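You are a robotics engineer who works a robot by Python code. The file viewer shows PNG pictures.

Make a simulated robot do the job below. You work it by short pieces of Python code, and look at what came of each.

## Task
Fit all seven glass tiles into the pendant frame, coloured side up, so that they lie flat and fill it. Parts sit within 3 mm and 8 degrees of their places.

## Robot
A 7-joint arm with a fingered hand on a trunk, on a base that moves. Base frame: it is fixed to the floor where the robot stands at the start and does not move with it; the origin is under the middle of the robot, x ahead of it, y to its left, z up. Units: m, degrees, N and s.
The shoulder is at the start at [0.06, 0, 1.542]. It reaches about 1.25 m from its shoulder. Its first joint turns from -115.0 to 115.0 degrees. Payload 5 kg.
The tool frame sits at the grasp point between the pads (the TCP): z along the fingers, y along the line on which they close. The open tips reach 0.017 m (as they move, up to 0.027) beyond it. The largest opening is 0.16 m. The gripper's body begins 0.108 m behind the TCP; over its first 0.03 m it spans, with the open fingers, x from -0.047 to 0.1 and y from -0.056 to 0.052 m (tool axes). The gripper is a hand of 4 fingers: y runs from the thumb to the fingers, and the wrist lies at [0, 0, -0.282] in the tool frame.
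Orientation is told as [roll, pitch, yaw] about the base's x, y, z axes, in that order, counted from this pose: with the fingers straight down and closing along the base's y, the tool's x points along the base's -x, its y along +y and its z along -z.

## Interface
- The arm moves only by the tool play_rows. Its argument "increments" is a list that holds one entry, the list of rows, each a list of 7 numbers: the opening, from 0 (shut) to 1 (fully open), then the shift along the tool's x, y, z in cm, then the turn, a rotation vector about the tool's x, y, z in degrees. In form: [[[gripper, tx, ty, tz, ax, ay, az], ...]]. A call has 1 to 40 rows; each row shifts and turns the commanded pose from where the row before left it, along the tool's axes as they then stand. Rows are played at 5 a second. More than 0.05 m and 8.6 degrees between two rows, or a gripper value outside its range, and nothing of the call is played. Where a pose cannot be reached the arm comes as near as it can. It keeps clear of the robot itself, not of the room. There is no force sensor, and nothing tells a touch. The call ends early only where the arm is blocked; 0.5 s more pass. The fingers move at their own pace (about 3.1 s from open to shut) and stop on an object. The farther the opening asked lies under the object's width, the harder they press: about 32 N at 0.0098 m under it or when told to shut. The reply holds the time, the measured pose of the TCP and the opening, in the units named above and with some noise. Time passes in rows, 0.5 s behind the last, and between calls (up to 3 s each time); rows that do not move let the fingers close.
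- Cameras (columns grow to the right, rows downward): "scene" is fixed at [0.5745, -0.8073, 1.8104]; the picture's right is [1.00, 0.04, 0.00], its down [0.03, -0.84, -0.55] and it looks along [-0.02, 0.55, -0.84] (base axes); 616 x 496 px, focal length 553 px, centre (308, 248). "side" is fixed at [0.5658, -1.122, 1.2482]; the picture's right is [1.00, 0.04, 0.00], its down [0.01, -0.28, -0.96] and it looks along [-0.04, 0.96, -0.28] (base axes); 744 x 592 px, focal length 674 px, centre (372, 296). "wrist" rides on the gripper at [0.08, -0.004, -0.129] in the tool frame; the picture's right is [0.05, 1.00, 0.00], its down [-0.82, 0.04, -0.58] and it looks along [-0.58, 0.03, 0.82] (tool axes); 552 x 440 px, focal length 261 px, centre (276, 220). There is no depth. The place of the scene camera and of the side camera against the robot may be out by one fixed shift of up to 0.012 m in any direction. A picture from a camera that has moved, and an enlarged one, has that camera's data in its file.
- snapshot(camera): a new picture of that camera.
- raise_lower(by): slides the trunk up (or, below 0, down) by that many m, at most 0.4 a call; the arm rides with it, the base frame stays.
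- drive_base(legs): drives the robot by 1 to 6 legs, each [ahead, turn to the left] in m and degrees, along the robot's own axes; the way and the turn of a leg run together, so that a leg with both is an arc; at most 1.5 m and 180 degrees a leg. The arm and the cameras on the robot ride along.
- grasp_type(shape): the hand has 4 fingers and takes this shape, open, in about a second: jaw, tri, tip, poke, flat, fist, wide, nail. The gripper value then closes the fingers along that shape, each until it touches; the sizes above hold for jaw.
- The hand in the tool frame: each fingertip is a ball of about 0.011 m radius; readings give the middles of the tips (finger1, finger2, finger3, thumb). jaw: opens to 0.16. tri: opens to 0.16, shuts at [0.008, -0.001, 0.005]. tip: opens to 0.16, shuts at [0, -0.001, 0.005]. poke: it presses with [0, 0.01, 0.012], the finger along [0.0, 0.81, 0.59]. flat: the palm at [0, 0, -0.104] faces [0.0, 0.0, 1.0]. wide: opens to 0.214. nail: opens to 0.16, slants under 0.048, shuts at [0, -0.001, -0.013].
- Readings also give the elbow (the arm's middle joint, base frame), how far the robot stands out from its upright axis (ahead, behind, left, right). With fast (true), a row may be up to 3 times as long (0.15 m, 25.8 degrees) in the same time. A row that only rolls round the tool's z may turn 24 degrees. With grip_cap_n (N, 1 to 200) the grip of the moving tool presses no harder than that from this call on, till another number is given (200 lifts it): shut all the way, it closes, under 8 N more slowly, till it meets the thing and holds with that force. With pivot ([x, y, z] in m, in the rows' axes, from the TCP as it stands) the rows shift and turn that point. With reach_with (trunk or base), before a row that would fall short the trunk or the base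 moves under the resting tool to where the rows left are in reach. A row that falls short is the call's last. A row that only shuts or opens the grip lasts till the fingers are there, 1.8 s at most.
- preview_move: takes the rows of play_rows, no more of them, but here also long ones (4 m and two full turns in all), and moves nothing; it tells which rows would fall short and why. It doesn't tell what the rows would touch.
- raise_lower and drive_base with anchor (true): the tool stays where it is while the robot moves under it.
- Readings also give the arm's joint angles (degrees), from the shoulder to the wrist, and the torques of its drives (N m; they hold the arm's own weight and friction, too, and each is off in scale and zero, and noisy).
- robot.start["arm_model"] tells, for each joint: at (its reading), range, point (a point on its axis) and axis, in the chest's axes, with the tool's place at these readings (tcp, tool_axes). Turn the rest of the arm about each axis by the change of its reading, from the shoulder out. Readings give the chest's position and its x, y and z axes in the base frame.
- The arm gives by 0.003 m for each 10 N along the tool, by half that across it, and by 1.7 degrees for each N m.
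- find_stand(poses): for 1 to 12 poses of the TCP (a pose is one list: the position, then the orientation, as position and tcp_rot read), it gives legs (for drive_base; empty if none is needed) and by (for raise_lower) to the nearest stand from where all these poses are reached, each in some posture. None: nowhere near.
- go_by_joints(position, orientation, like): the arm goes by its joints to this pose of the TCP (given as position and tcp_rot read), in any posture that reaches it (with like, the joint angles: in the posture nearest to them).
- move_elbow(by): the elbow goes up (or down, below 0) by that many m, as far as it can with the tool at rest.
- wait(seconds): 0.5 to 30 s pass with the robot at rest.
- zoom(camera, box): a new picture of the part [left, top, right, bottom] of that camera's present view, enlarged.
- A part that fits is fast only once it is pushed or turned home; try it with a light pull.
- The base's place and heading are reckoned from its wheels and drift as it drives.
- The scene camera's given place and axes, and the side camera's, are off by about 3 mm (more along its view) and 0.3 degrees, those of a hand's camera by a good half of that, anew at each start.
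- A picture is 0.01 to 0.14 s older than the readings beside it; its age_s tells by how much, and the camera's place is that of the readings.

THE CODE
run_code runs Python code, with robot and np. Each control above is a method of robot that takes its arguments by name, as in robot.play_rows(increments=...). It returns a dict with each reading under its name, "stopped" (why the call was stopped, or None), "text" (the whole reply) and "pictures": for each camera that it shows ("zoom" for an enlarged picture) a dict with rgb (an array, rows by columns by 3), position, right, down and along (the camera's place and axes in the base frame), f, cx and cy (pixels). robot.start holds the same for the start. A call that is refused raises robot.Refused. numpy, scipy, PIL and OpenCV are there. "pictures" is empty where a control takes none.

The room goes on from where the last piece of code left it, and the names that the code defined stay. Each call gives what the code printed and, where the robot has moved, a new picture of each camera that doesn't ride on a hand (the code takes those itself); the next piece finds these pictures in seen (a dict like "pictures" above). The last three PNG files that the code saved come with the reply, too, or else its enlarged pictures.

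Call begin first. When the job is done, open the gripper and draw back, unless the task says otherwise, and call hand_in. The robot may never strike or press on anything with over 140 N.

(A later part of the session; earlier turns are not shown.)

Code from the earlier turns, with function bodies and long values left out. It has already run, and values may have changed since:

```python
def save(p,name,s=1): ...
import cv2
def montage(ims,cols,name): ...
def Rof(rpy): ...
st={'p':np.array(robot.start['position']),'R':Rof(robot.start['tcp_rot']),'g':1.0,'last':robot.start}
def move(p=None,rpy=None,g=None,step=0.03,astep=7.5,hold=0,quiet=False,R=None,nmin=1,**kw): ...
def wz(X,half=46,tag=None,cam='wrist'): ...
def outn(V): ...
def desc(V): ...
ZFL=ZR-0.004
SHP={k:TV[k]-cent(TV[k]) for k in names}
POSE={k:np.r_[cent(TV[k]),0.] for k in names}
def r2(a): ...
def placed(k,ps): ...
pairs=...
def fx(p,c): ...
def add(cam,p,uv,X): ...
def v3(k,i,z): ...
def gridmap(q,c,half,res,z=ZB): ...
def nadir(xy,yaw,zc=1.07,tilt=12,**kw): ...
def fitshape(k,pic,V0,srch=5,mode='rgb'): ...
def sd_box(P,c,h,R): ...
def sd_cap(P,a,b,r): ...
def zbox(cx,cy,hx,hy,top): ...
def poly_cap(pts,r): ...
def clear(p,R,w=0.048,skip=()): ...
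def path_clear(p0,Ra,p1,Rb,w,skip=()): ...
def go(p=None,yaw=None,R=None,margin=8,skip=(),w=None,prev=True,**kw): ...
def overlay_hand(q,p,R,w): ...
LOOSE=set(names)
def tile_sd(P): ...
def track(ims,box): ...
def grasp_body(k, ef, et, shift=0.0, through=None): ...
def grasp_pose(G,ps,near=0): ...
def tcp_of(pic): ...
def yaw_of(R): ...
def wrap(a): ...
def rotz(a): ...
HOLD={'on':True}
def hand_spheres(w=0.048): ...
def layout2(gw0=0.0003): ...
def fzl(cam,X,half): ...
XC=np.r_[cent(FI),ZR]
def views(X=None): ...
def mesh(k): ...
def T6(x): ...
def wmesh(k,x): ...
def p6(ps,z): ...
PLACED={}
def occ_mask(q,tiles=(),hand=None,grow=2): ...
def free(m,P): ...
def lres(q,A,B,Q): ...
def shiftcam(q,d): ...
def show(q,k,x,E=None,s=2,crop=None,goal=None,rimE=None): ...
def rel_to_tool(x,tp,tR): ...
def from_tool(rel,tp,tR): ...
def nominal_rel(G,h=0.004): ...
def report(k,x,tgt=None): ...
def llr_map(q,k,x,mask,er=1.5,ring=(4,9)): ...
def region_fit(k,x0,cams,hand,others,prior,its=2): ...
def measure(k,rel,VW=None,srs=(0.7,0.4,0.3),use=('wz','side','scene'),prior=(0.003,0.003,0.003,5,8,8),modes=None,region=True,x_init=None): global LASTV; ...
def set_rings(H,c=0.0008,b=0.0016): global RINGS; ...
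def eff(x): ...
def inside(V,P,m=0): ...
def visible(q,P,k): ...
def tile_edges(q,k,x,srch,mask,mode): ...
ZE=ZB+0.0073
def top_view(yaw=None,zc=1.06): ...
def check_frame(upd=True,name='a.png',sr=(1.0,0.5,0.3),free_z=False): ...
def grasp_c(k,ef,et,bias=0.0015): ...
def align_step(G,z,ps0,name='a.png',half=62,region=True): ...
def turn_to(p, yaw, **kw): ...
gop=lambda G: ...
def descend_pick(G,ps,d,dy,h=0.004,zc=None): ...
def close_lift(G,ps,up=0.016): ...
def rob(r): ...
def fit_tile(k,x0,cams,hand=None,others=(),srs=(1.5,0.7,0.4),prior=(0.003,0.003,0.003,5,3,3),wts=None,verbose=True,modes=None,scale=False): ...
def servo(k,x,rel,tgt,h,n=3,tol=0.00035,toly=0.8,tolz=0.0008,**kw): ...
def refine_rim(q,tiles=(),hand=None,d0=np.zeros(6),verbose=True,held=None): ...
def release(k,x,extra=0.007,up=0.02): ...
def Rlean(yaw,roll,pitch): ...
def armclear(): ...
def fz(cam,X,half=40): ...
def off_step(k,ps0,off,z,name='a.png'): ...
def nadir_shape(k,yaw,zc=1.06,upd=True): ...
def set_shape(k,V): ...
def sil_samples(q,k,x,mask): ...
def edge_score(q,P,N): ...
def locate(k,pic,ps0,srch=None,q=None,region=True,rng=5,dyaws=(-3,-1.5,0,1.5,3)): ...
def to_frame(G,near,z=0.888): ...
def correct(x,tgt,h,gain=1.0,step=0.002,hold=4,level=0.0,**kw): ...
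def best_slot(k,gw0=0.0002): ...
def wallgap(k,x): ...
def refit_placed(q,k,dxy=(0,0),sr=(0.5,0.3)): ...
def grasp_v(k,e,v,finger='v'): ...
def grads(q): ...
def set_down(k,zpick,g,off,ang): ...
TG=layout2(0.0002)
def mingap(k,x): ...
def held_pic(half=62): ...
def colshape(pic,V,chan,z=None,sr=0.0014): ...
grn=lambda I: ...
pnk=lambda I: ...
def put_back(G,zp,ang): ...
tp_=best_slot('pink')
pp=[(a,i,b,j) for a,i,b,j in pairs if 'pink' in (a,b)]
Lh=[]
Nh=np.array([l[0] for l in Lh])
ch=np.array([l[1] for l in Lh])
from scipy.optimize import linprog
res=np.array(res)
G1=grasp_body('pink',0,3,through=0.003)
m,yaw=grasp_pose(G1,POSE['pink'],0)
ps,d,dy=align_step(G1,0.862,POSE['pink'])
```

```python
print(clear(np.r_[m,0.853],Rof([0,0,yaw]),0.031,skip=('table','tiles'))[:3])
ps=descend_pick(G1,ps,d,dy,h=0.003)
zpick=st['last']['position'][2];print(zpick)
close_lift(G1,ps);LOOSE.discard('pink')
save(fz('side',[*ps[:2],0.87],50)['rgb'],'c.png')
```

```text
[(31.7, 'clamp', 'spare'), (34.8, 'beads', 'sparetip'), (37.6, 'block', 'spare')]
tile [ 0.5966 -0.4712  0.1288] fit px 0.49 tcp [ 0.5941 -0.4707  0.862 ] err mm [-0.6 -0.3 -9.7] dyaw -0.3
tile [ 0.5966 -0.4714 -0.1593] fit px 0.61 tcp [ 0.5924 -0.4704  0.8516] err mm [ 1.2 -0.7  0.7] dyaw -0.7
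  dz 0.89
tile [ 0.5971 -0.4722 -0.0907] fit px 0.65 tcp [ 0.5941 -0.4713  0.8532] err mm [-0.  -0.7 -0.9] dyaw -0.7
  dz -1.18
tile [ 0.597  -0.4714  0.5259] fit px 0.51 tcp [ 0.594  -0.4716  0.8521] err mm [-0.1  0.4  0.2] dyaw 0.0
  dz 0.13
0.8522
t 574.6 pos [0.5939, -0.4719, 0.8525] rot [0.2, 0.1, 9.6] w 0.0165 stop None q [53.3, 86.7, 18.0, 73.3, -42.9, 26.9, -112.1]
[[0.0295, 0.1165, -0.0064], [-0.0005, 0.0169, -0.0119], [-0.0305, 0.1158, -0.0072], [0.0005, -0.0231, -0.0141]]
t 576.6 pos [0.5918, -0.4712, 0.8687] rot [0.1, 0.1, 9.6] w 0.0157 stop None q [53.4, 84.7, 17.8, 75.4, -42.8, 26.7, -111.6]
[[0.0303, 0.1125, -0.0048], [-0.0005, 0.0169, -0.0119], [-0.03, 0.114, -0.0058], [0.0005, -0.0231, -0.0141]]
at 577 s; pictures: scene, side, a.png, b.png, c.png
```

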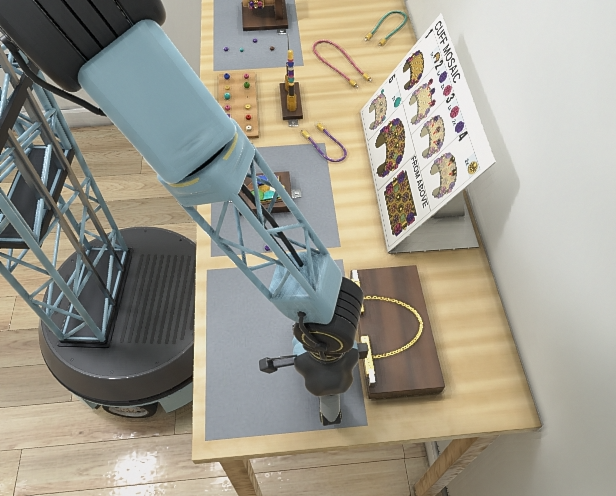

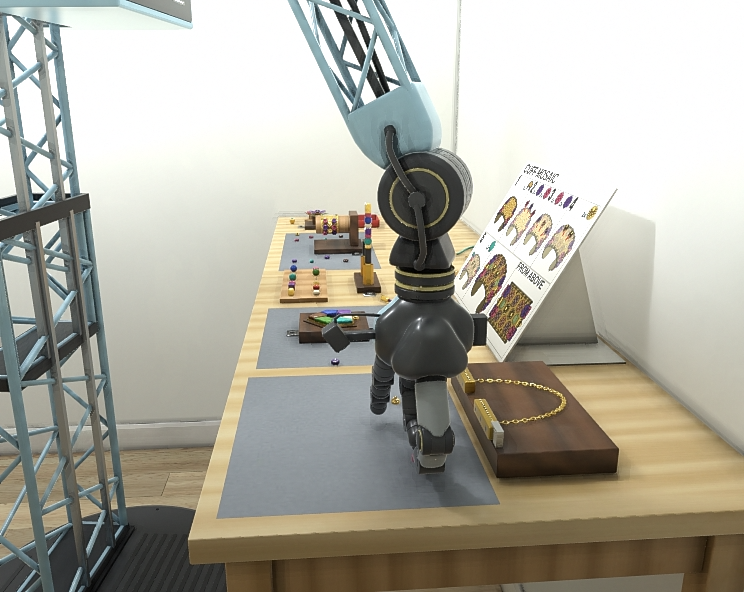

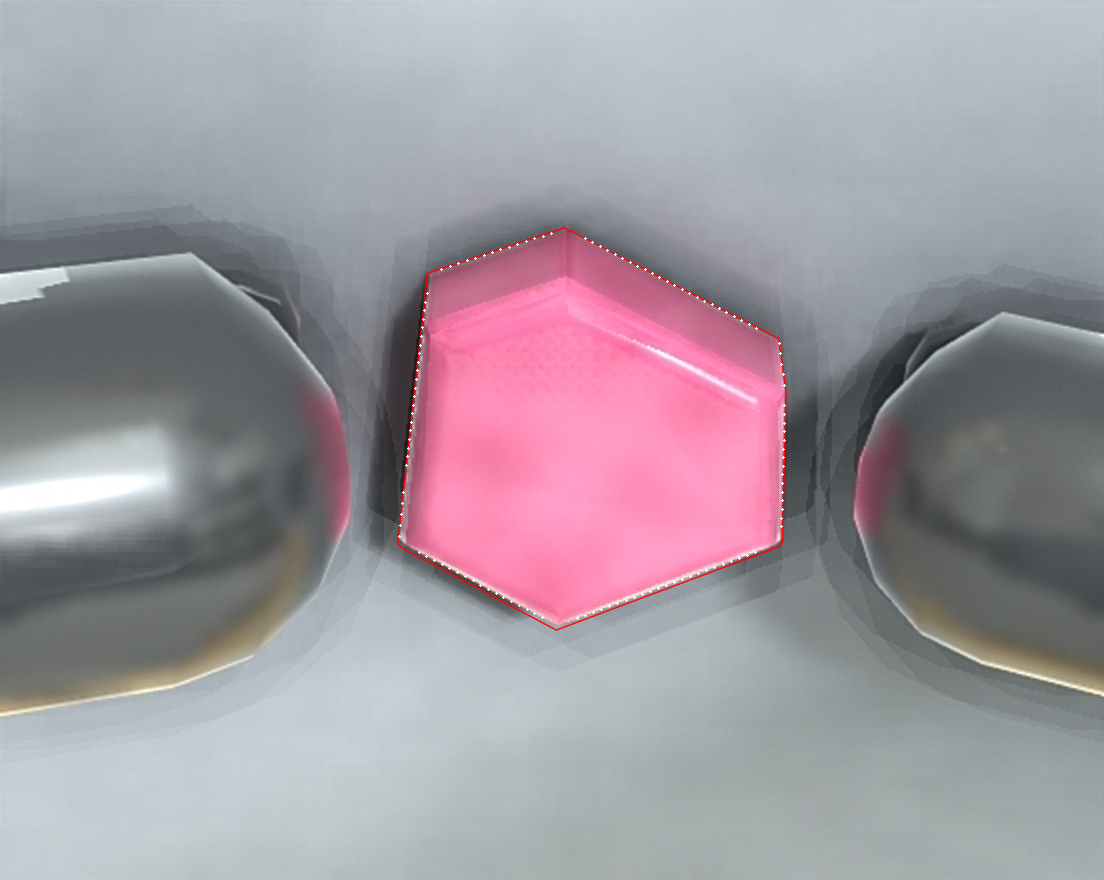

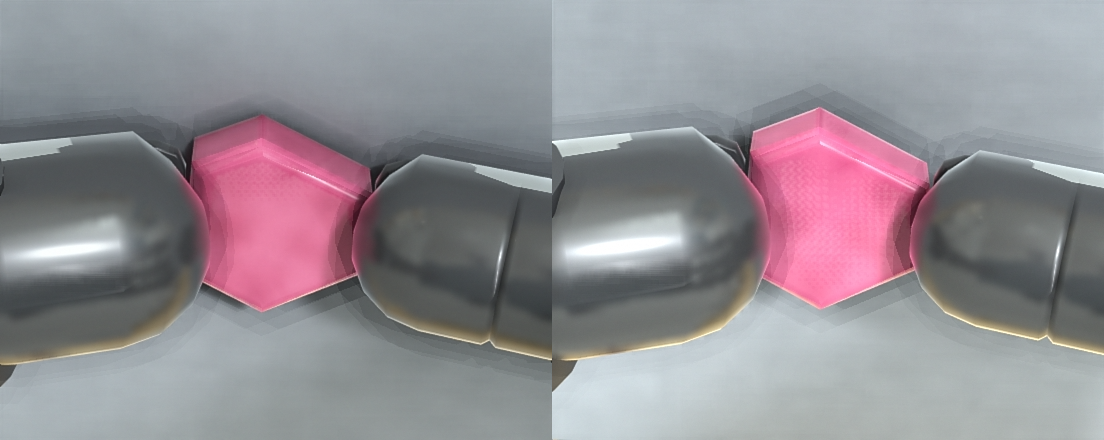

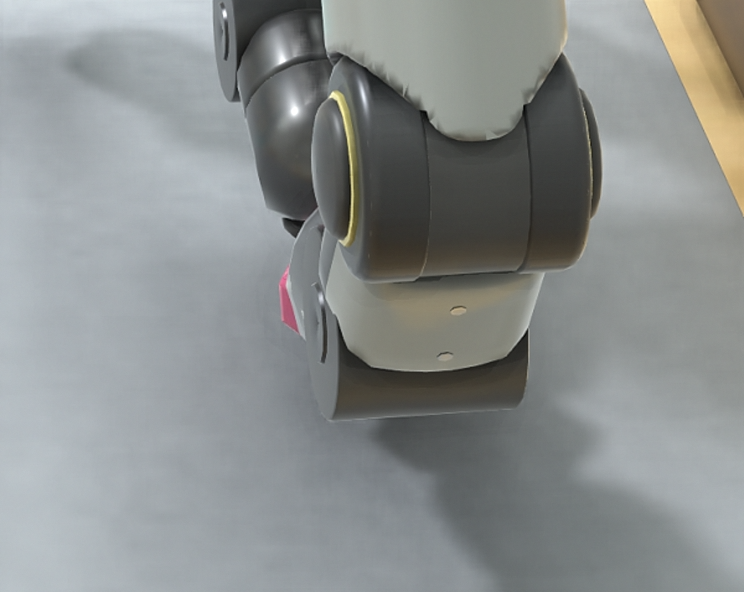

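```python
off=G1['mid'].copy()
go([*st['p'][:2],0.91],step=0.01,margin=3,quiet=True)
go([0.50,-0.44,0.91],step=0.02,quiet=True)
turn_to([0.465,-0.41,0.90],-150,step=0.02,astep=7)
set_down('pink',zpick,gop(G1),off,ps[2]-150-9.2)
G=grasp_body('pink',1,4,through=0.0028);print(G)
m,yaw=grasp_pose(G,POSE['pink'],-90);print(m,yaw,clear(np.r_[m,0.853],Rof([0,0,yaw]),0.031,skip=('table','tiles'))[:3])
go([*st['p'][:2],0.90],quiet=True,margin=0);turn_to([*m,0.90],yaw)
go([*m,0.882],hold=3,step=0.015,quiet=True,margin=3,g=gop(G))
ps,d,dy=align_step(G,0.862,POSE['pink'])
```

```text
t 585.2 pos [0.4711, -0.409, 0.902] rot [-0.1, 0.0, -149.7] w 0.0157 stop None q [42.2, 74.4, -3.2, 99.9, 28.1, 6.6, -11.3]
t 588.1 pos [0.4704, -0.4097, 0.8561] rot [-0.1, 0.0, -149.5] w 0.0158 stop None q [42.7, 79.4, -2.6, 95.8, 27.8, 5.6, -11.3]
t 589.2 pos [0.4714, -0.411, 0.8531] rot [0.0, 0.0, -149.5] w 0.0158 stop None q [42.7, 79.7, -2.6, 95.5, 27.7, 5.6, -11.3]
{'k': 'pink', 'mid': array([-0.00037038, -0.00284969]), 'ax': array([-0.9372459 ,  0.34866906]), 'w': np.float64(0.023013150455704397), 'lo': np.float64(-0.005574260697698443), 'hi': np.float64(0.0068718588923848255), 's': 0.0028}
[ 0.46777157 -0.40913417] -89.08000545147985 [(53.0, 'clamp', 'sparetip'), (57.9, 'beads', 'spare'), (58.3, 'block', 'sparetip')]
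t 595.8 pos [0.4735, -0.4072, 0.9015] rot [-0.3, 0.1, -88.4] w 0.0299 stop None q [44.7, 74.3, 0.2, 99.9, -3.3, 6.0, -43.1]
tile [   0.4687   -0.4071 -156.7248] fit px 0.42 tcp [ 0.4762 -0.4058  0.883 ] err mm [ -8.3   1.5 -21. ] dyaw 1.5
at 597 s; pictures: scene, side, a.png
```

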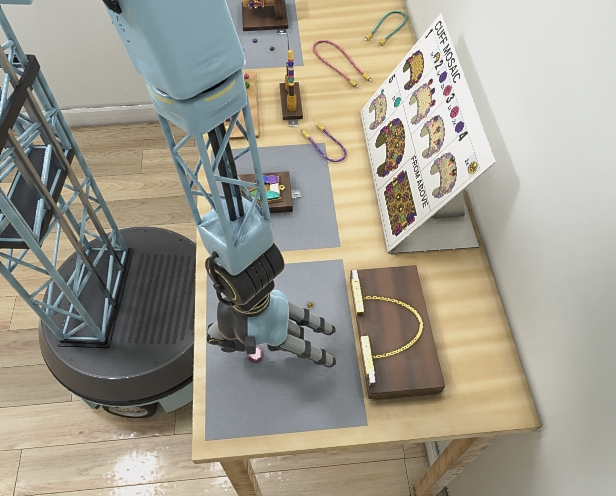

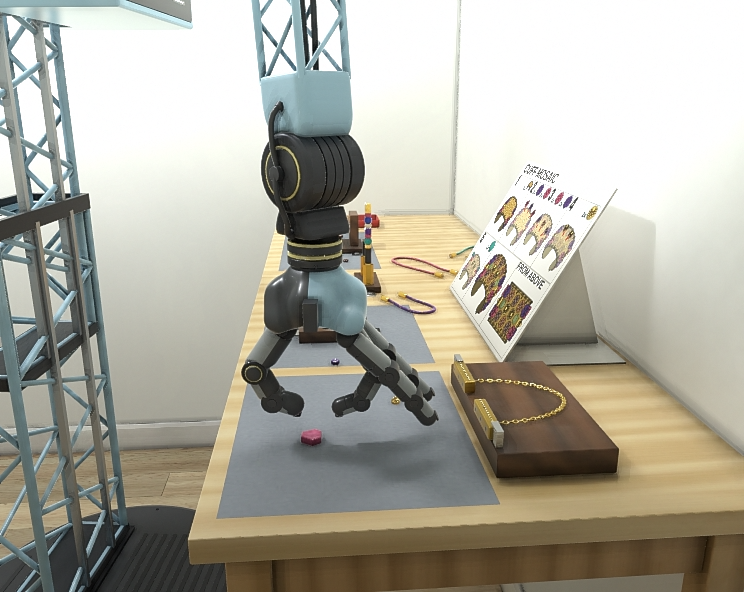

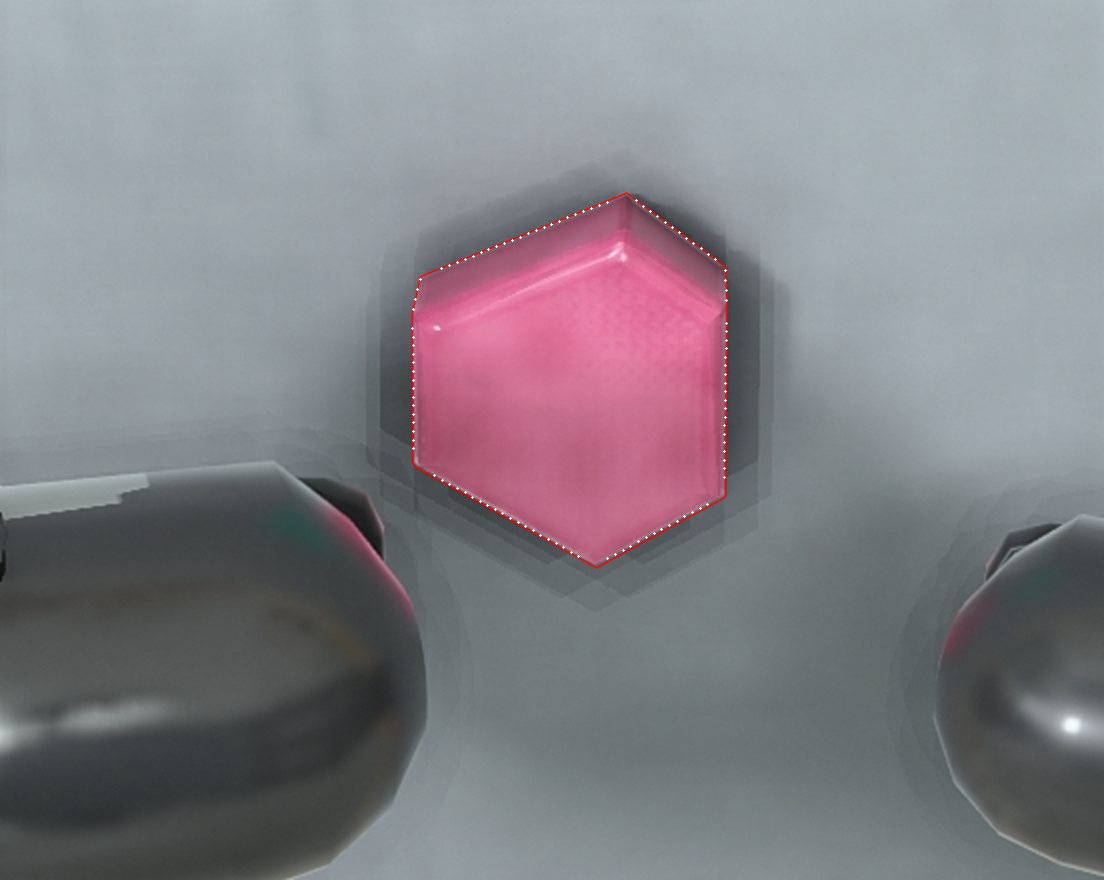

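```python
ps=descend_pick(G,ps,d,dy,h=0.0038)
zpick=st['last']['position'][2];print(zpick)
s1=fz('side',[*ps[:2],0.858],32)['rgb']
r=move(g=max((G['w']-0.0065-0.008)/0.16,0.02),hold=8,grip_cap_n=2);print(r['fingertips'])
montage([s1,fz('side',[*ps[:2],0.858],32)['rgb']],2,'b.png')
```

```text
tile [   0.4669   -0.4078 -157.122 ] fit px 1.17 tcp [ 0.4667 -0.4054  0.862 ] err mm [-0.5  0.4 -8.9] dyaw -0.5
tile [   0.4689   -0.4057 -156.8529] fit px 1.92 tcp [ 0.4666 -0.4045  0.8527] err mm [1.5 1.6 0.4] dyaw -0.2
  dz 0.01
tile [   0.4671   -0.408  -157.5289] fit px 1.05 tcp [ 0.4664 -0.4051  0.8531] err mm [-0.1 -0.1  0. ] dyaw -0.9
  dz -0.24
0.8536
t 603.7 pos [0.4675, -0.4059, 0.8536] rot [-0.2, 0.1, -87.0] w 0.0156 stop None q [45.1, 79.5, 0.3, 96.3, -4.3, 4.4, -43.7]
[[0.0299, 0.1184, -0.0104], [0.0006, 0.0168, -0.0123], [-0.0302, 0.1164, -0.0076], [0.0001, -0.0221, -0.0137]]
at 604 s; pictures: scene, side, a.png, b.png
```

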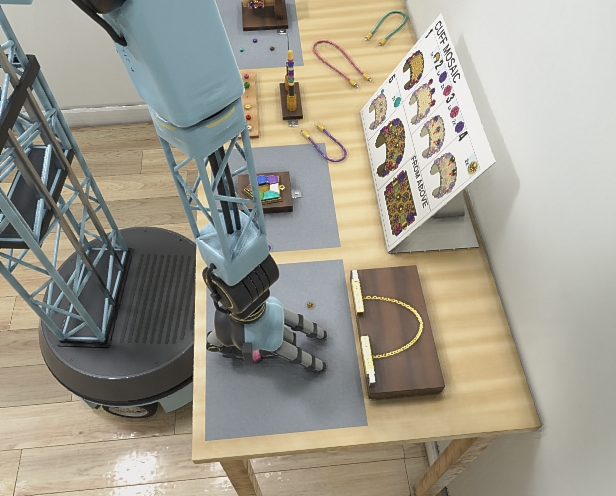

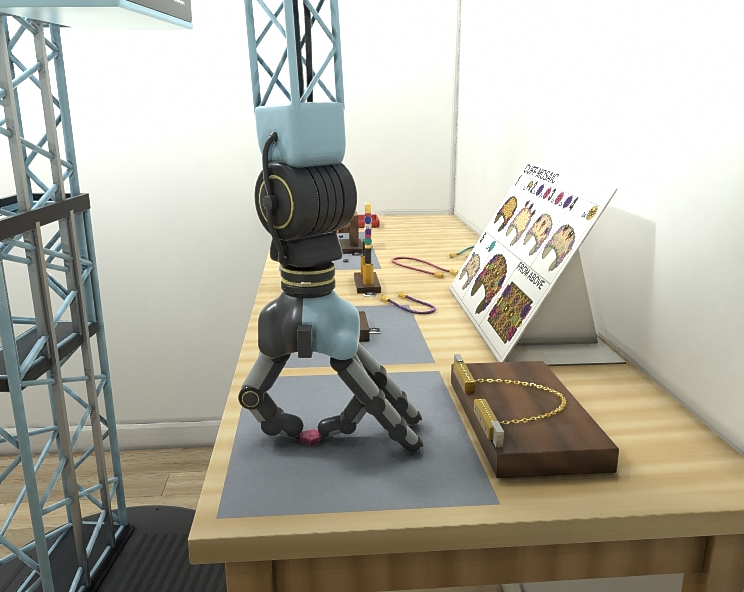

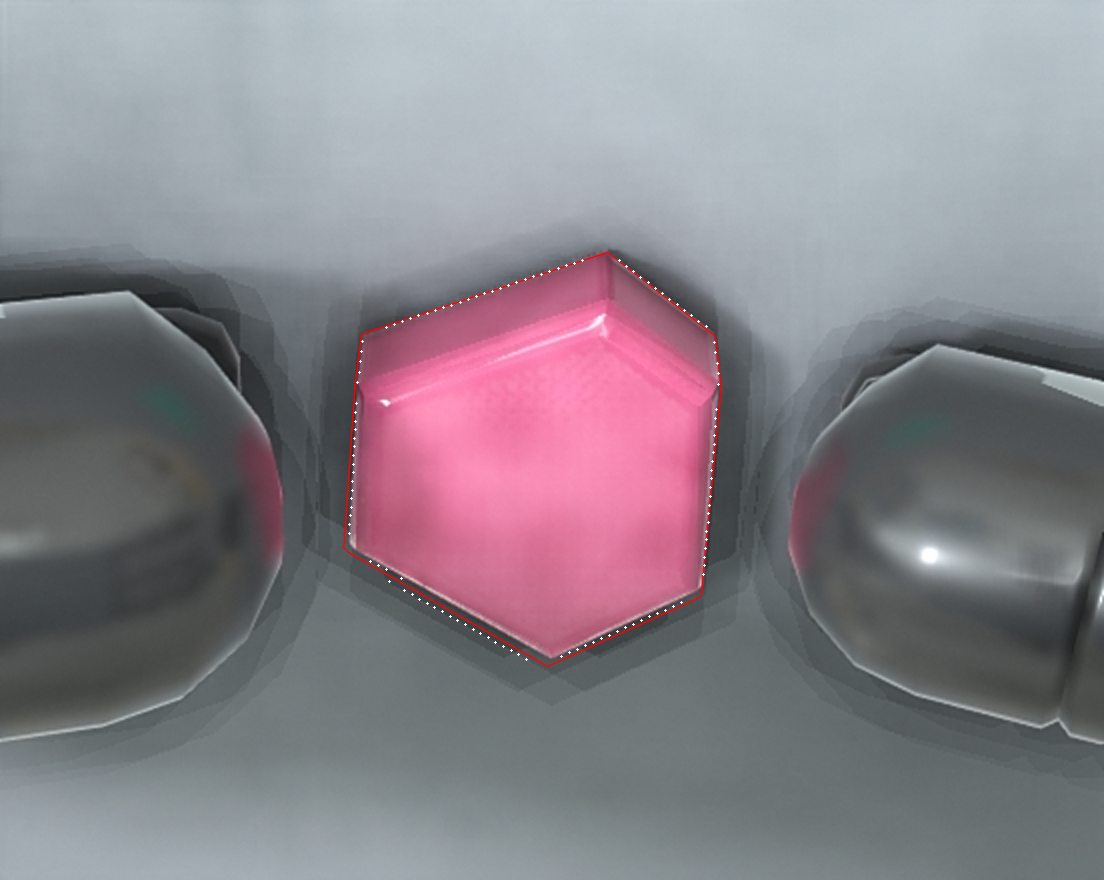

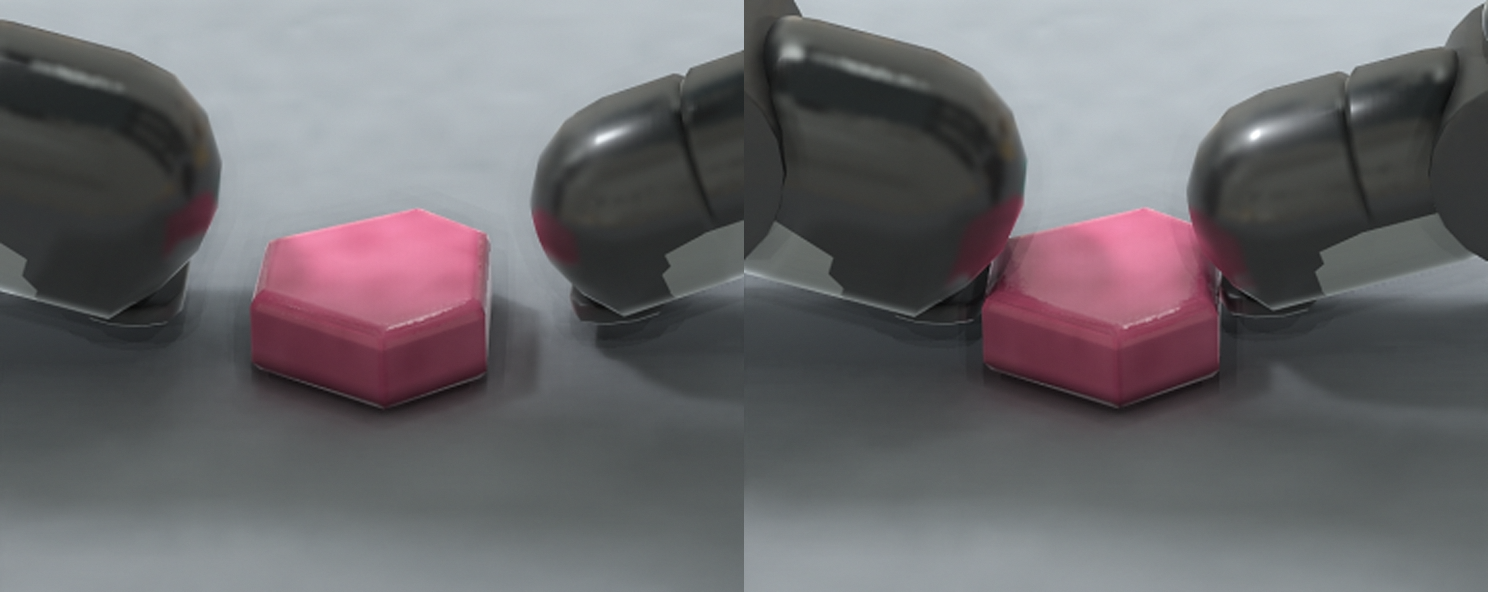

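```python
a=wz([*ps[:2],ZE],half=62,tag='closed')
r=move(st['p']+[0,0,0.008],step=0.004,quiet=True)
r=move(st['p']+[0,0,0.008],step=0.004,hold=4,grip_cap_n=4);print(r['fingertips']);HOLD['on']=True;LOOSE.discard('pink')
b=wz([*ps[:2],ZE+0.016],half=62,tag='lifted')
montage([a['rgb'],b['rgb'],fz('side',[*ps[:2],0.874],32)['rgb']],2,'b.png')
```

```text
t 605.7 pos [0.4683, -0.4051, 0.869] rot [-0.2, 0.1, -87.0] w 0.0149 stop None q [45.0, 77.8, 0.3, 97.8, -4.3, 4.6, -43.6]
[[0.0306, 0.1062, -0.0014], [0.0006, 0.0168, -0.0123], [-0.03, 0.1097, -0.0031], [0.0001, -0.0221, -0.0137]]
at 606 s; pictures: scene, side, b.png
```

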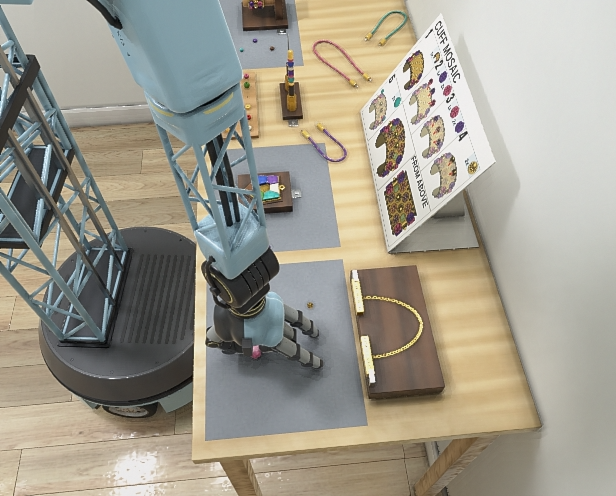

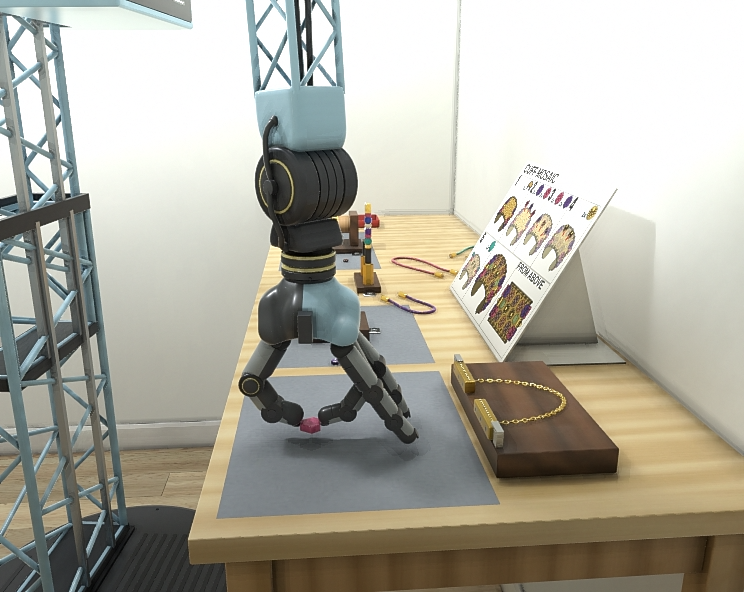

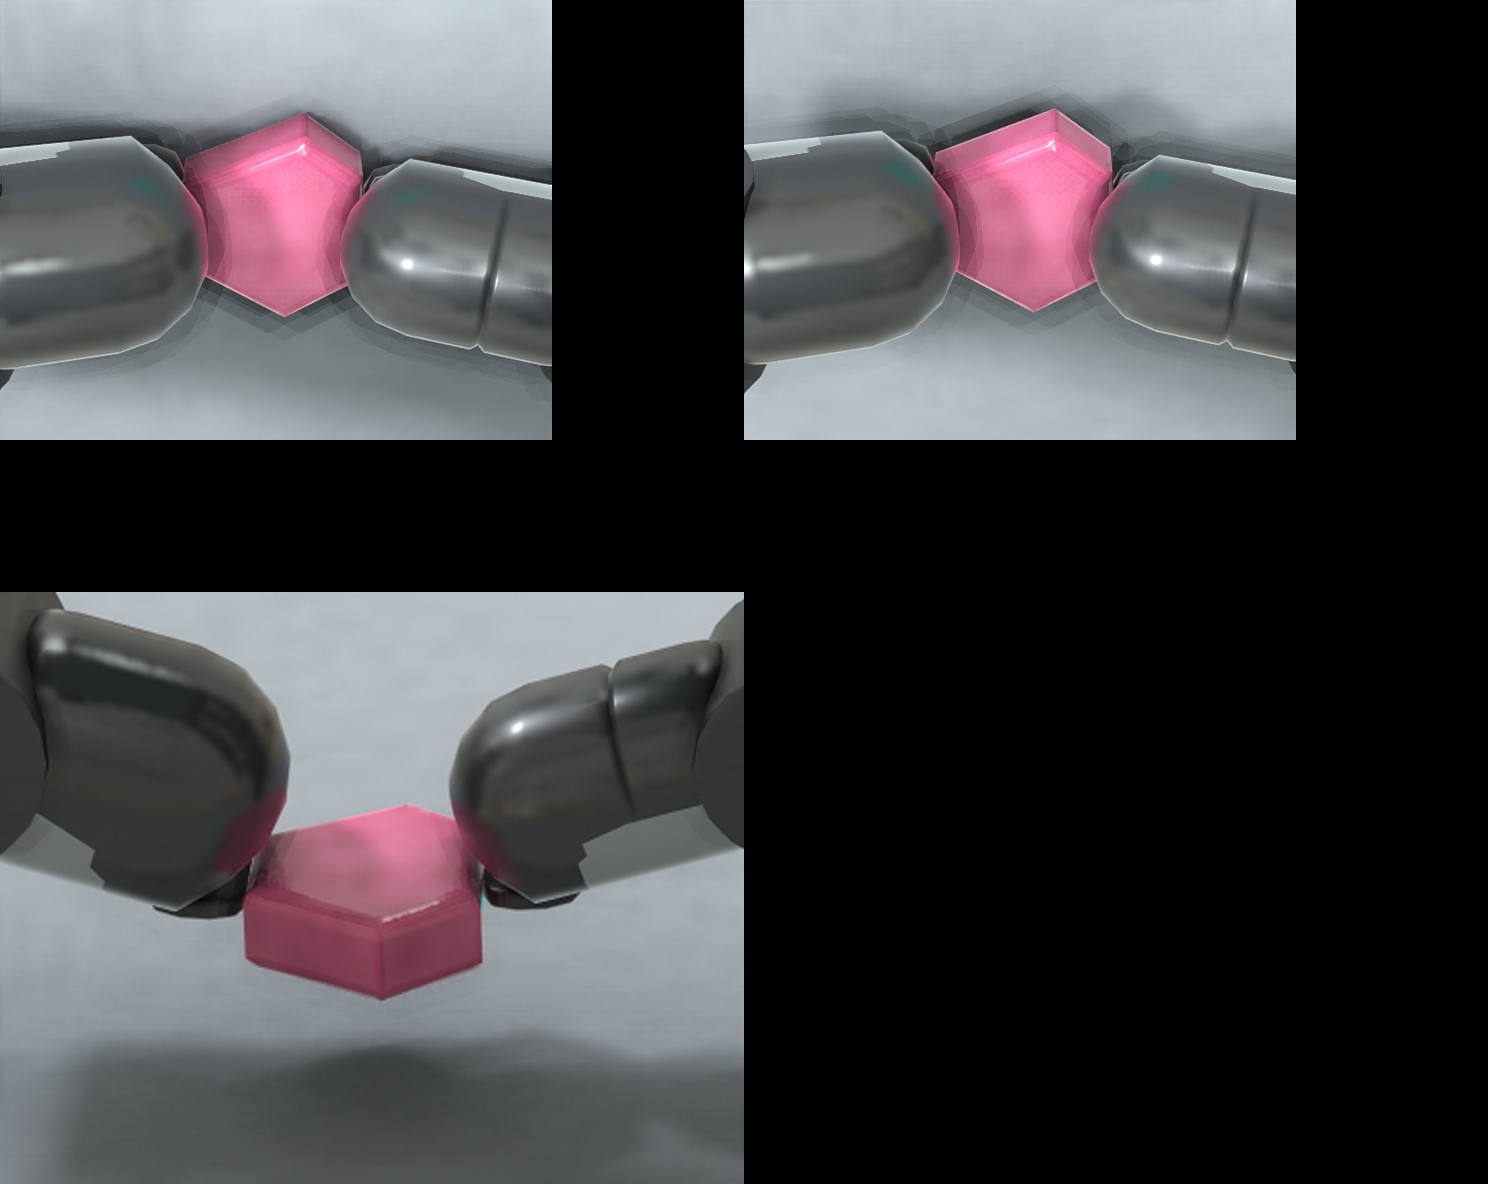

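```python
st['yaw']=yaw_of(st['R'])
to_frame(G,-92,z=0.891)
rel=nominal_rel(G,0.0058);rel=(rel[0],rel[1]+[-0.001,-0.002,0]);tgt=TG['pink']
x,rel=measure('pink',rel)
```

```text
t 610.9 pos [0.4615, -0.0294, 0.9275] rot [0.2, 0.1, -92.8] w 0.0147 stop None q [11.8, 71.5, 6.9, 124.8, 21.8, -17.4, -27.8]
t 612.4 pos [0.4597, -0.0277, 0.8939] rot [0.2, 0.1, -92.8] w 0.0147 stop None q [12.1, 75.6, 6.9, 121.8, 20.9, -18.5, -27.6]
rim: n 98 med px 0.15 d mm [1.06 0.17 0.38] [ 0.   -0.01 -0.01]
pink: err xy [1.83 0.86] yaw 1.27 above floor 16.67 tilt [-0.9 -0.2] wall gaps [] | teal [0.29 0.42] | cream [-0.86 -0.94] | purple [-0.19 -0.24] | blue [0.65 0.08] | brown [2.86 2.77] | green [2.45 2.31]
pink n [77, 48, 29] med mm 0.072 scale -0.0
pink: err xy [2.02 0.9 ] yaw 1.47 above floor 16.64 tilt [-0.8  0.1] wall gaps [] | teal [0.24 0.33] | cream [-1.03 -1.16] | purple [-0.33 -0.41] | blue [0.71 0.09] | brown [3.07 2.94] | green [2.63 2.43]
tcp [ 0.4603 -0.0275  0.8947] in hand mm [-3.85 -0.83  2.89] was [-3.8  -1.35  3.1 ] turn [ 0.  -0.9 -1. ]
at 612 s; pictures: scene, side, a.png
```

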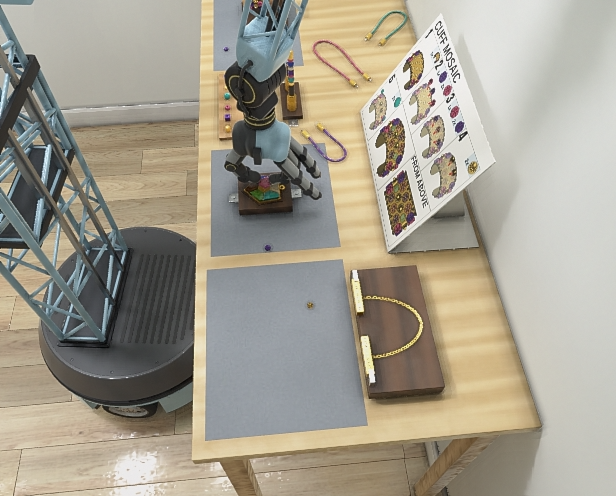

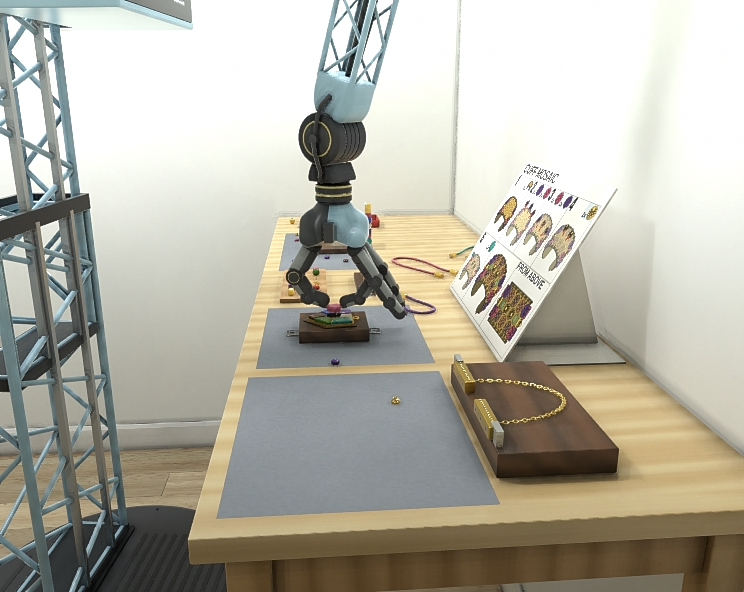

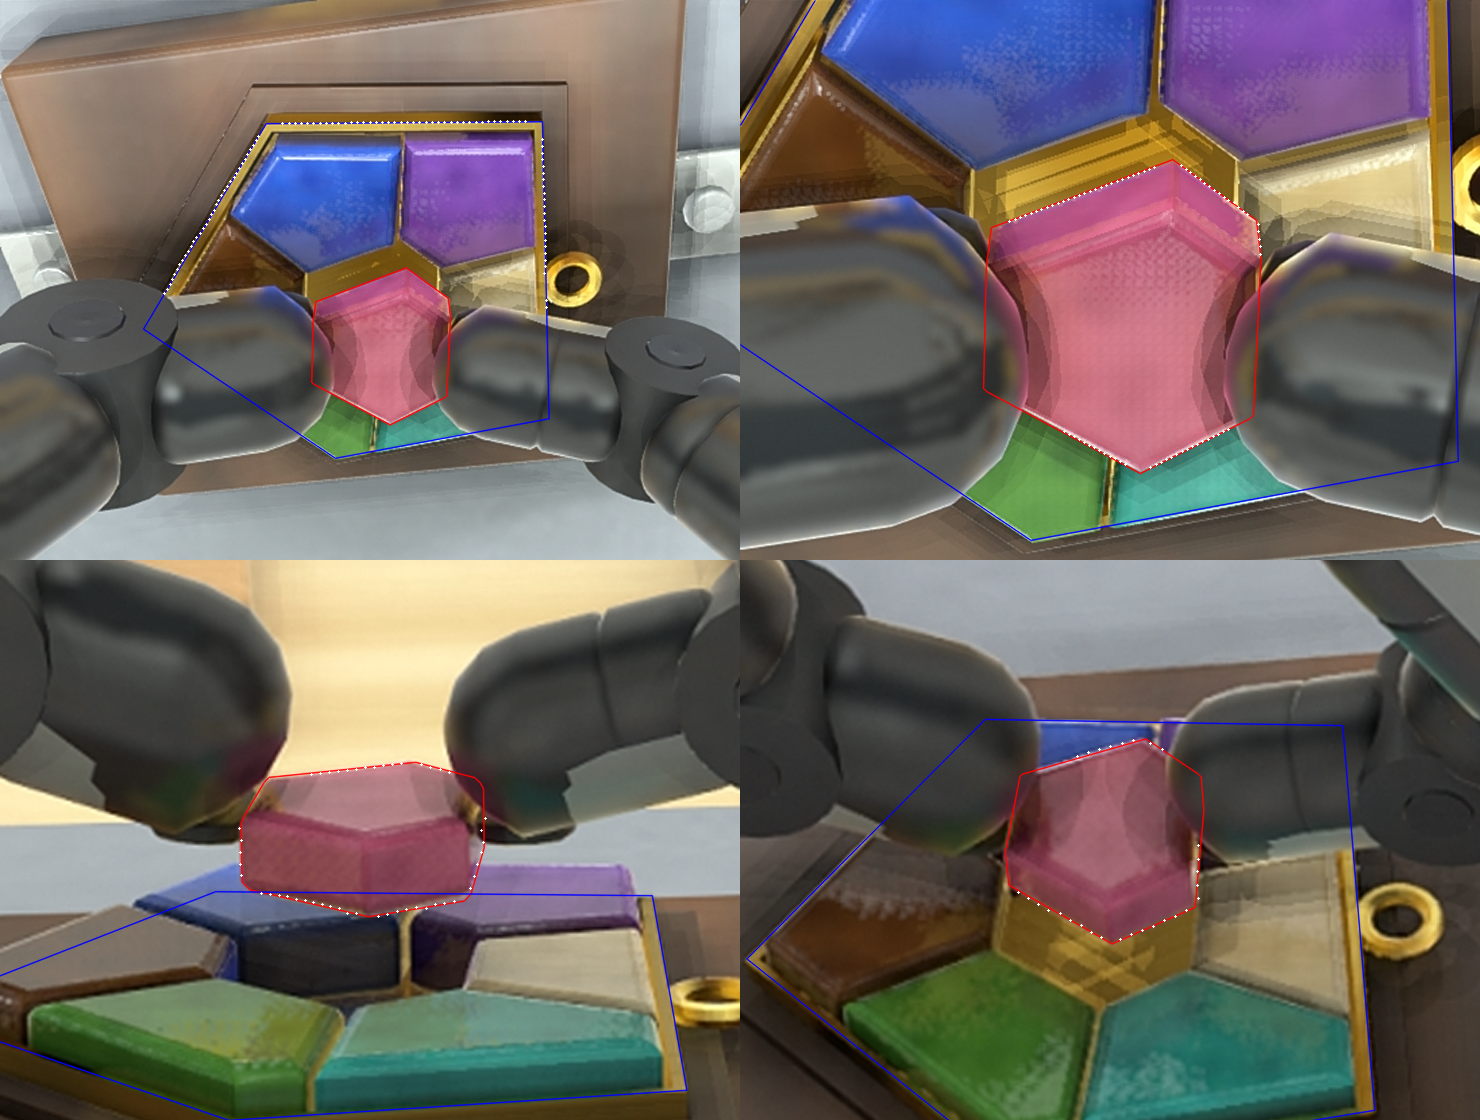

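```python
PM=dict(region=False,srs=(0.8,0.5,0.3),prior=(0.002,0.002,0.002,3,3,3))
correct(x,tgt,0.0115,gain=0.9,step=0.0015,level=0.5)
x,rel=measure('pink',rel,**PM);e=eff(x)[:2]-tgt[:2];print(e)
correct(x,tgt,0.0092,gain=0.6,step=0.001)
x,rel=measure('pink',rel,**PM);e=eff(x)[:2]-tgt[:2];print(e)
```

```text
move [-1.74 -0.87 -5.12] -1.32
rim: n 93 med px 0.11 d mm [ 0.23 -0.47 -0.23] [-0.   -0.    0.01]
pink n [77, 46, 29] med mm 0.044 scale -0.0
pink: err xy [0.76 0.18] yaw 0.30 above floor 11.35 tilt [ 0.9 -0.6] wall gaps [] | teal [0.21 0.54] | cream [0.08 0.27] | purple [0.9 1. ] | blue [0.71 0.43] | brown [1.75 1.86] | green [1.15 1.28]
tcp [ 0.459  -0.0285  0.8893] in hand mm [-3.68 -0.76  2.71] was [-3.85 -0.83  2.89] turn [-0.5  1.2 -0.1]
[7.10937661e-04 9.89839613e-05]
  move [-0.42 -0.06 -2.15] -0.18
rim: n 90 med px 0.12 d mm [-0.22 -0.5  -0.4 ] [-0.    0.    0.01]
pink n [76, 47, 27] med mm 0.055 scale -0.0
pink: err xy [0.99 1.01] yaw 0.21 above floor 8.84 tilt [-0.2 -0.8] wall gaps [] | teal [0.8  1.15] | cream [-0.15  0.07] | purple [0.1  0.22] | blue [ 0.01 -0.25] | brown [1.9  2.03] | green [1.95 2.11]
tcp [ 0.4593 -0.0275  0.887 ] in hand mm [-3.84 -0.75  2.9 ] was [-3.68 -0.76  2.71] turn [-0.3 -1.   0.1]
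[0.00092093 0.00102637]
at 616 s; pictures: scene, side, a.png
```

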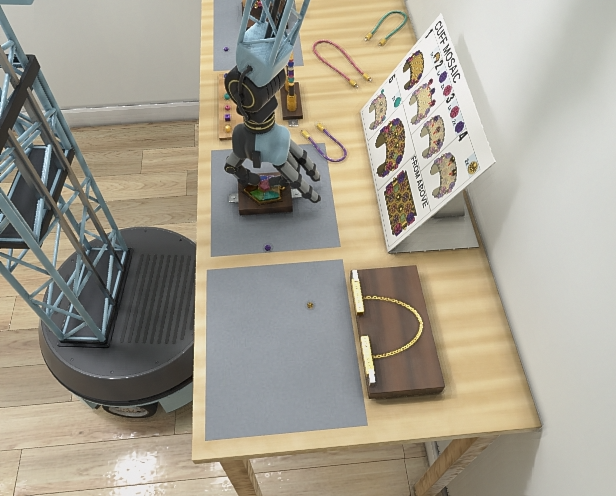

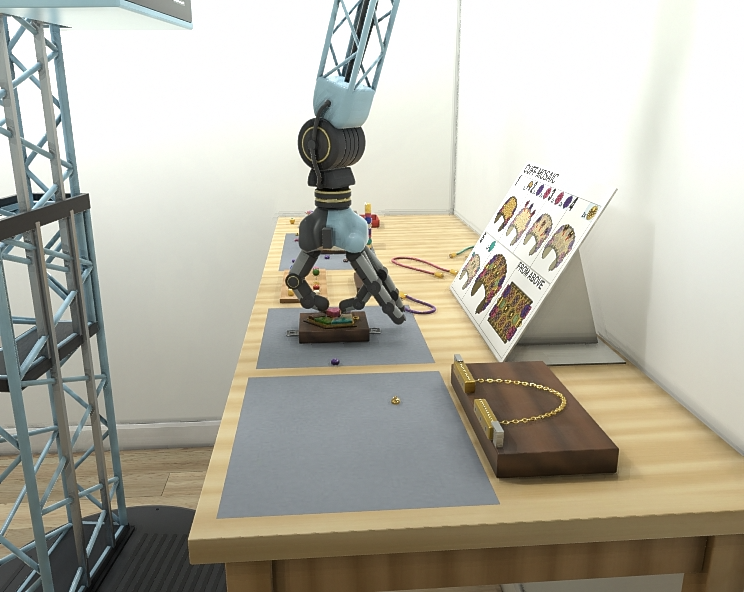

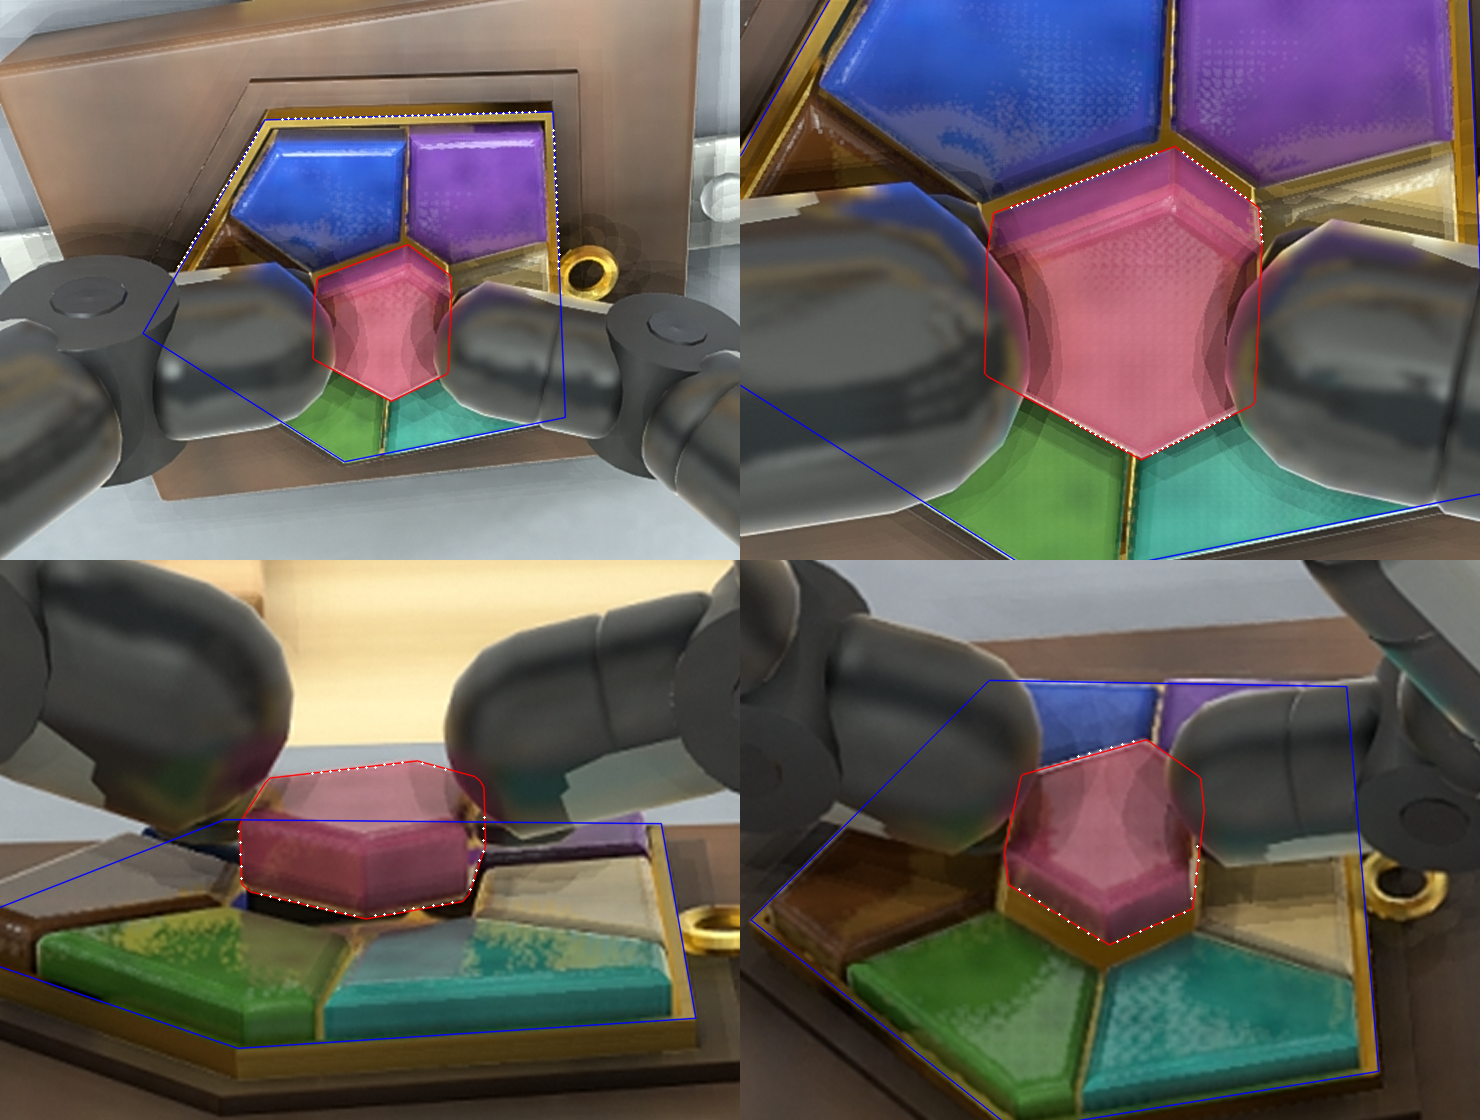

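```python
correct(x,tgt,0.0072,gain=0.8,step=0.001)
x,rel=measure('pink',rel,**PM);e=eff(x)[:2]-tgt[:2];print(e)
```

```text
move [-0.73 -0.82 -1.64] -0.17
rim: n 85 med px 0.12 d mm [ 0.63 -1.32  1.67] [-0. -0. -0.]
pink n [49, 27, 26] med mm 0.042 scale -0.0
pink: err xy [-0.12  1.09] yaw 0.21 above floor 7.31 tilt [-0.4 -0.8] wall gaps [] | teal [1.44 1.79] | cream [0.97 1.19] | purple [0.76 0.88] | blue [-0.48 -0.73] | brown [0.78 0.92] | green [1.38 1.53]
tcp [ 0.4583 -0.0275  0.8855] in hand mm [-3.8  -0.82  2.92] was [-3.84 -0.75  2.9 ] turn [-0.1 -0.2 -0.5]
[-0.00019354  0.00112252]
at 617 s; pictures: scene, side, a.png
```

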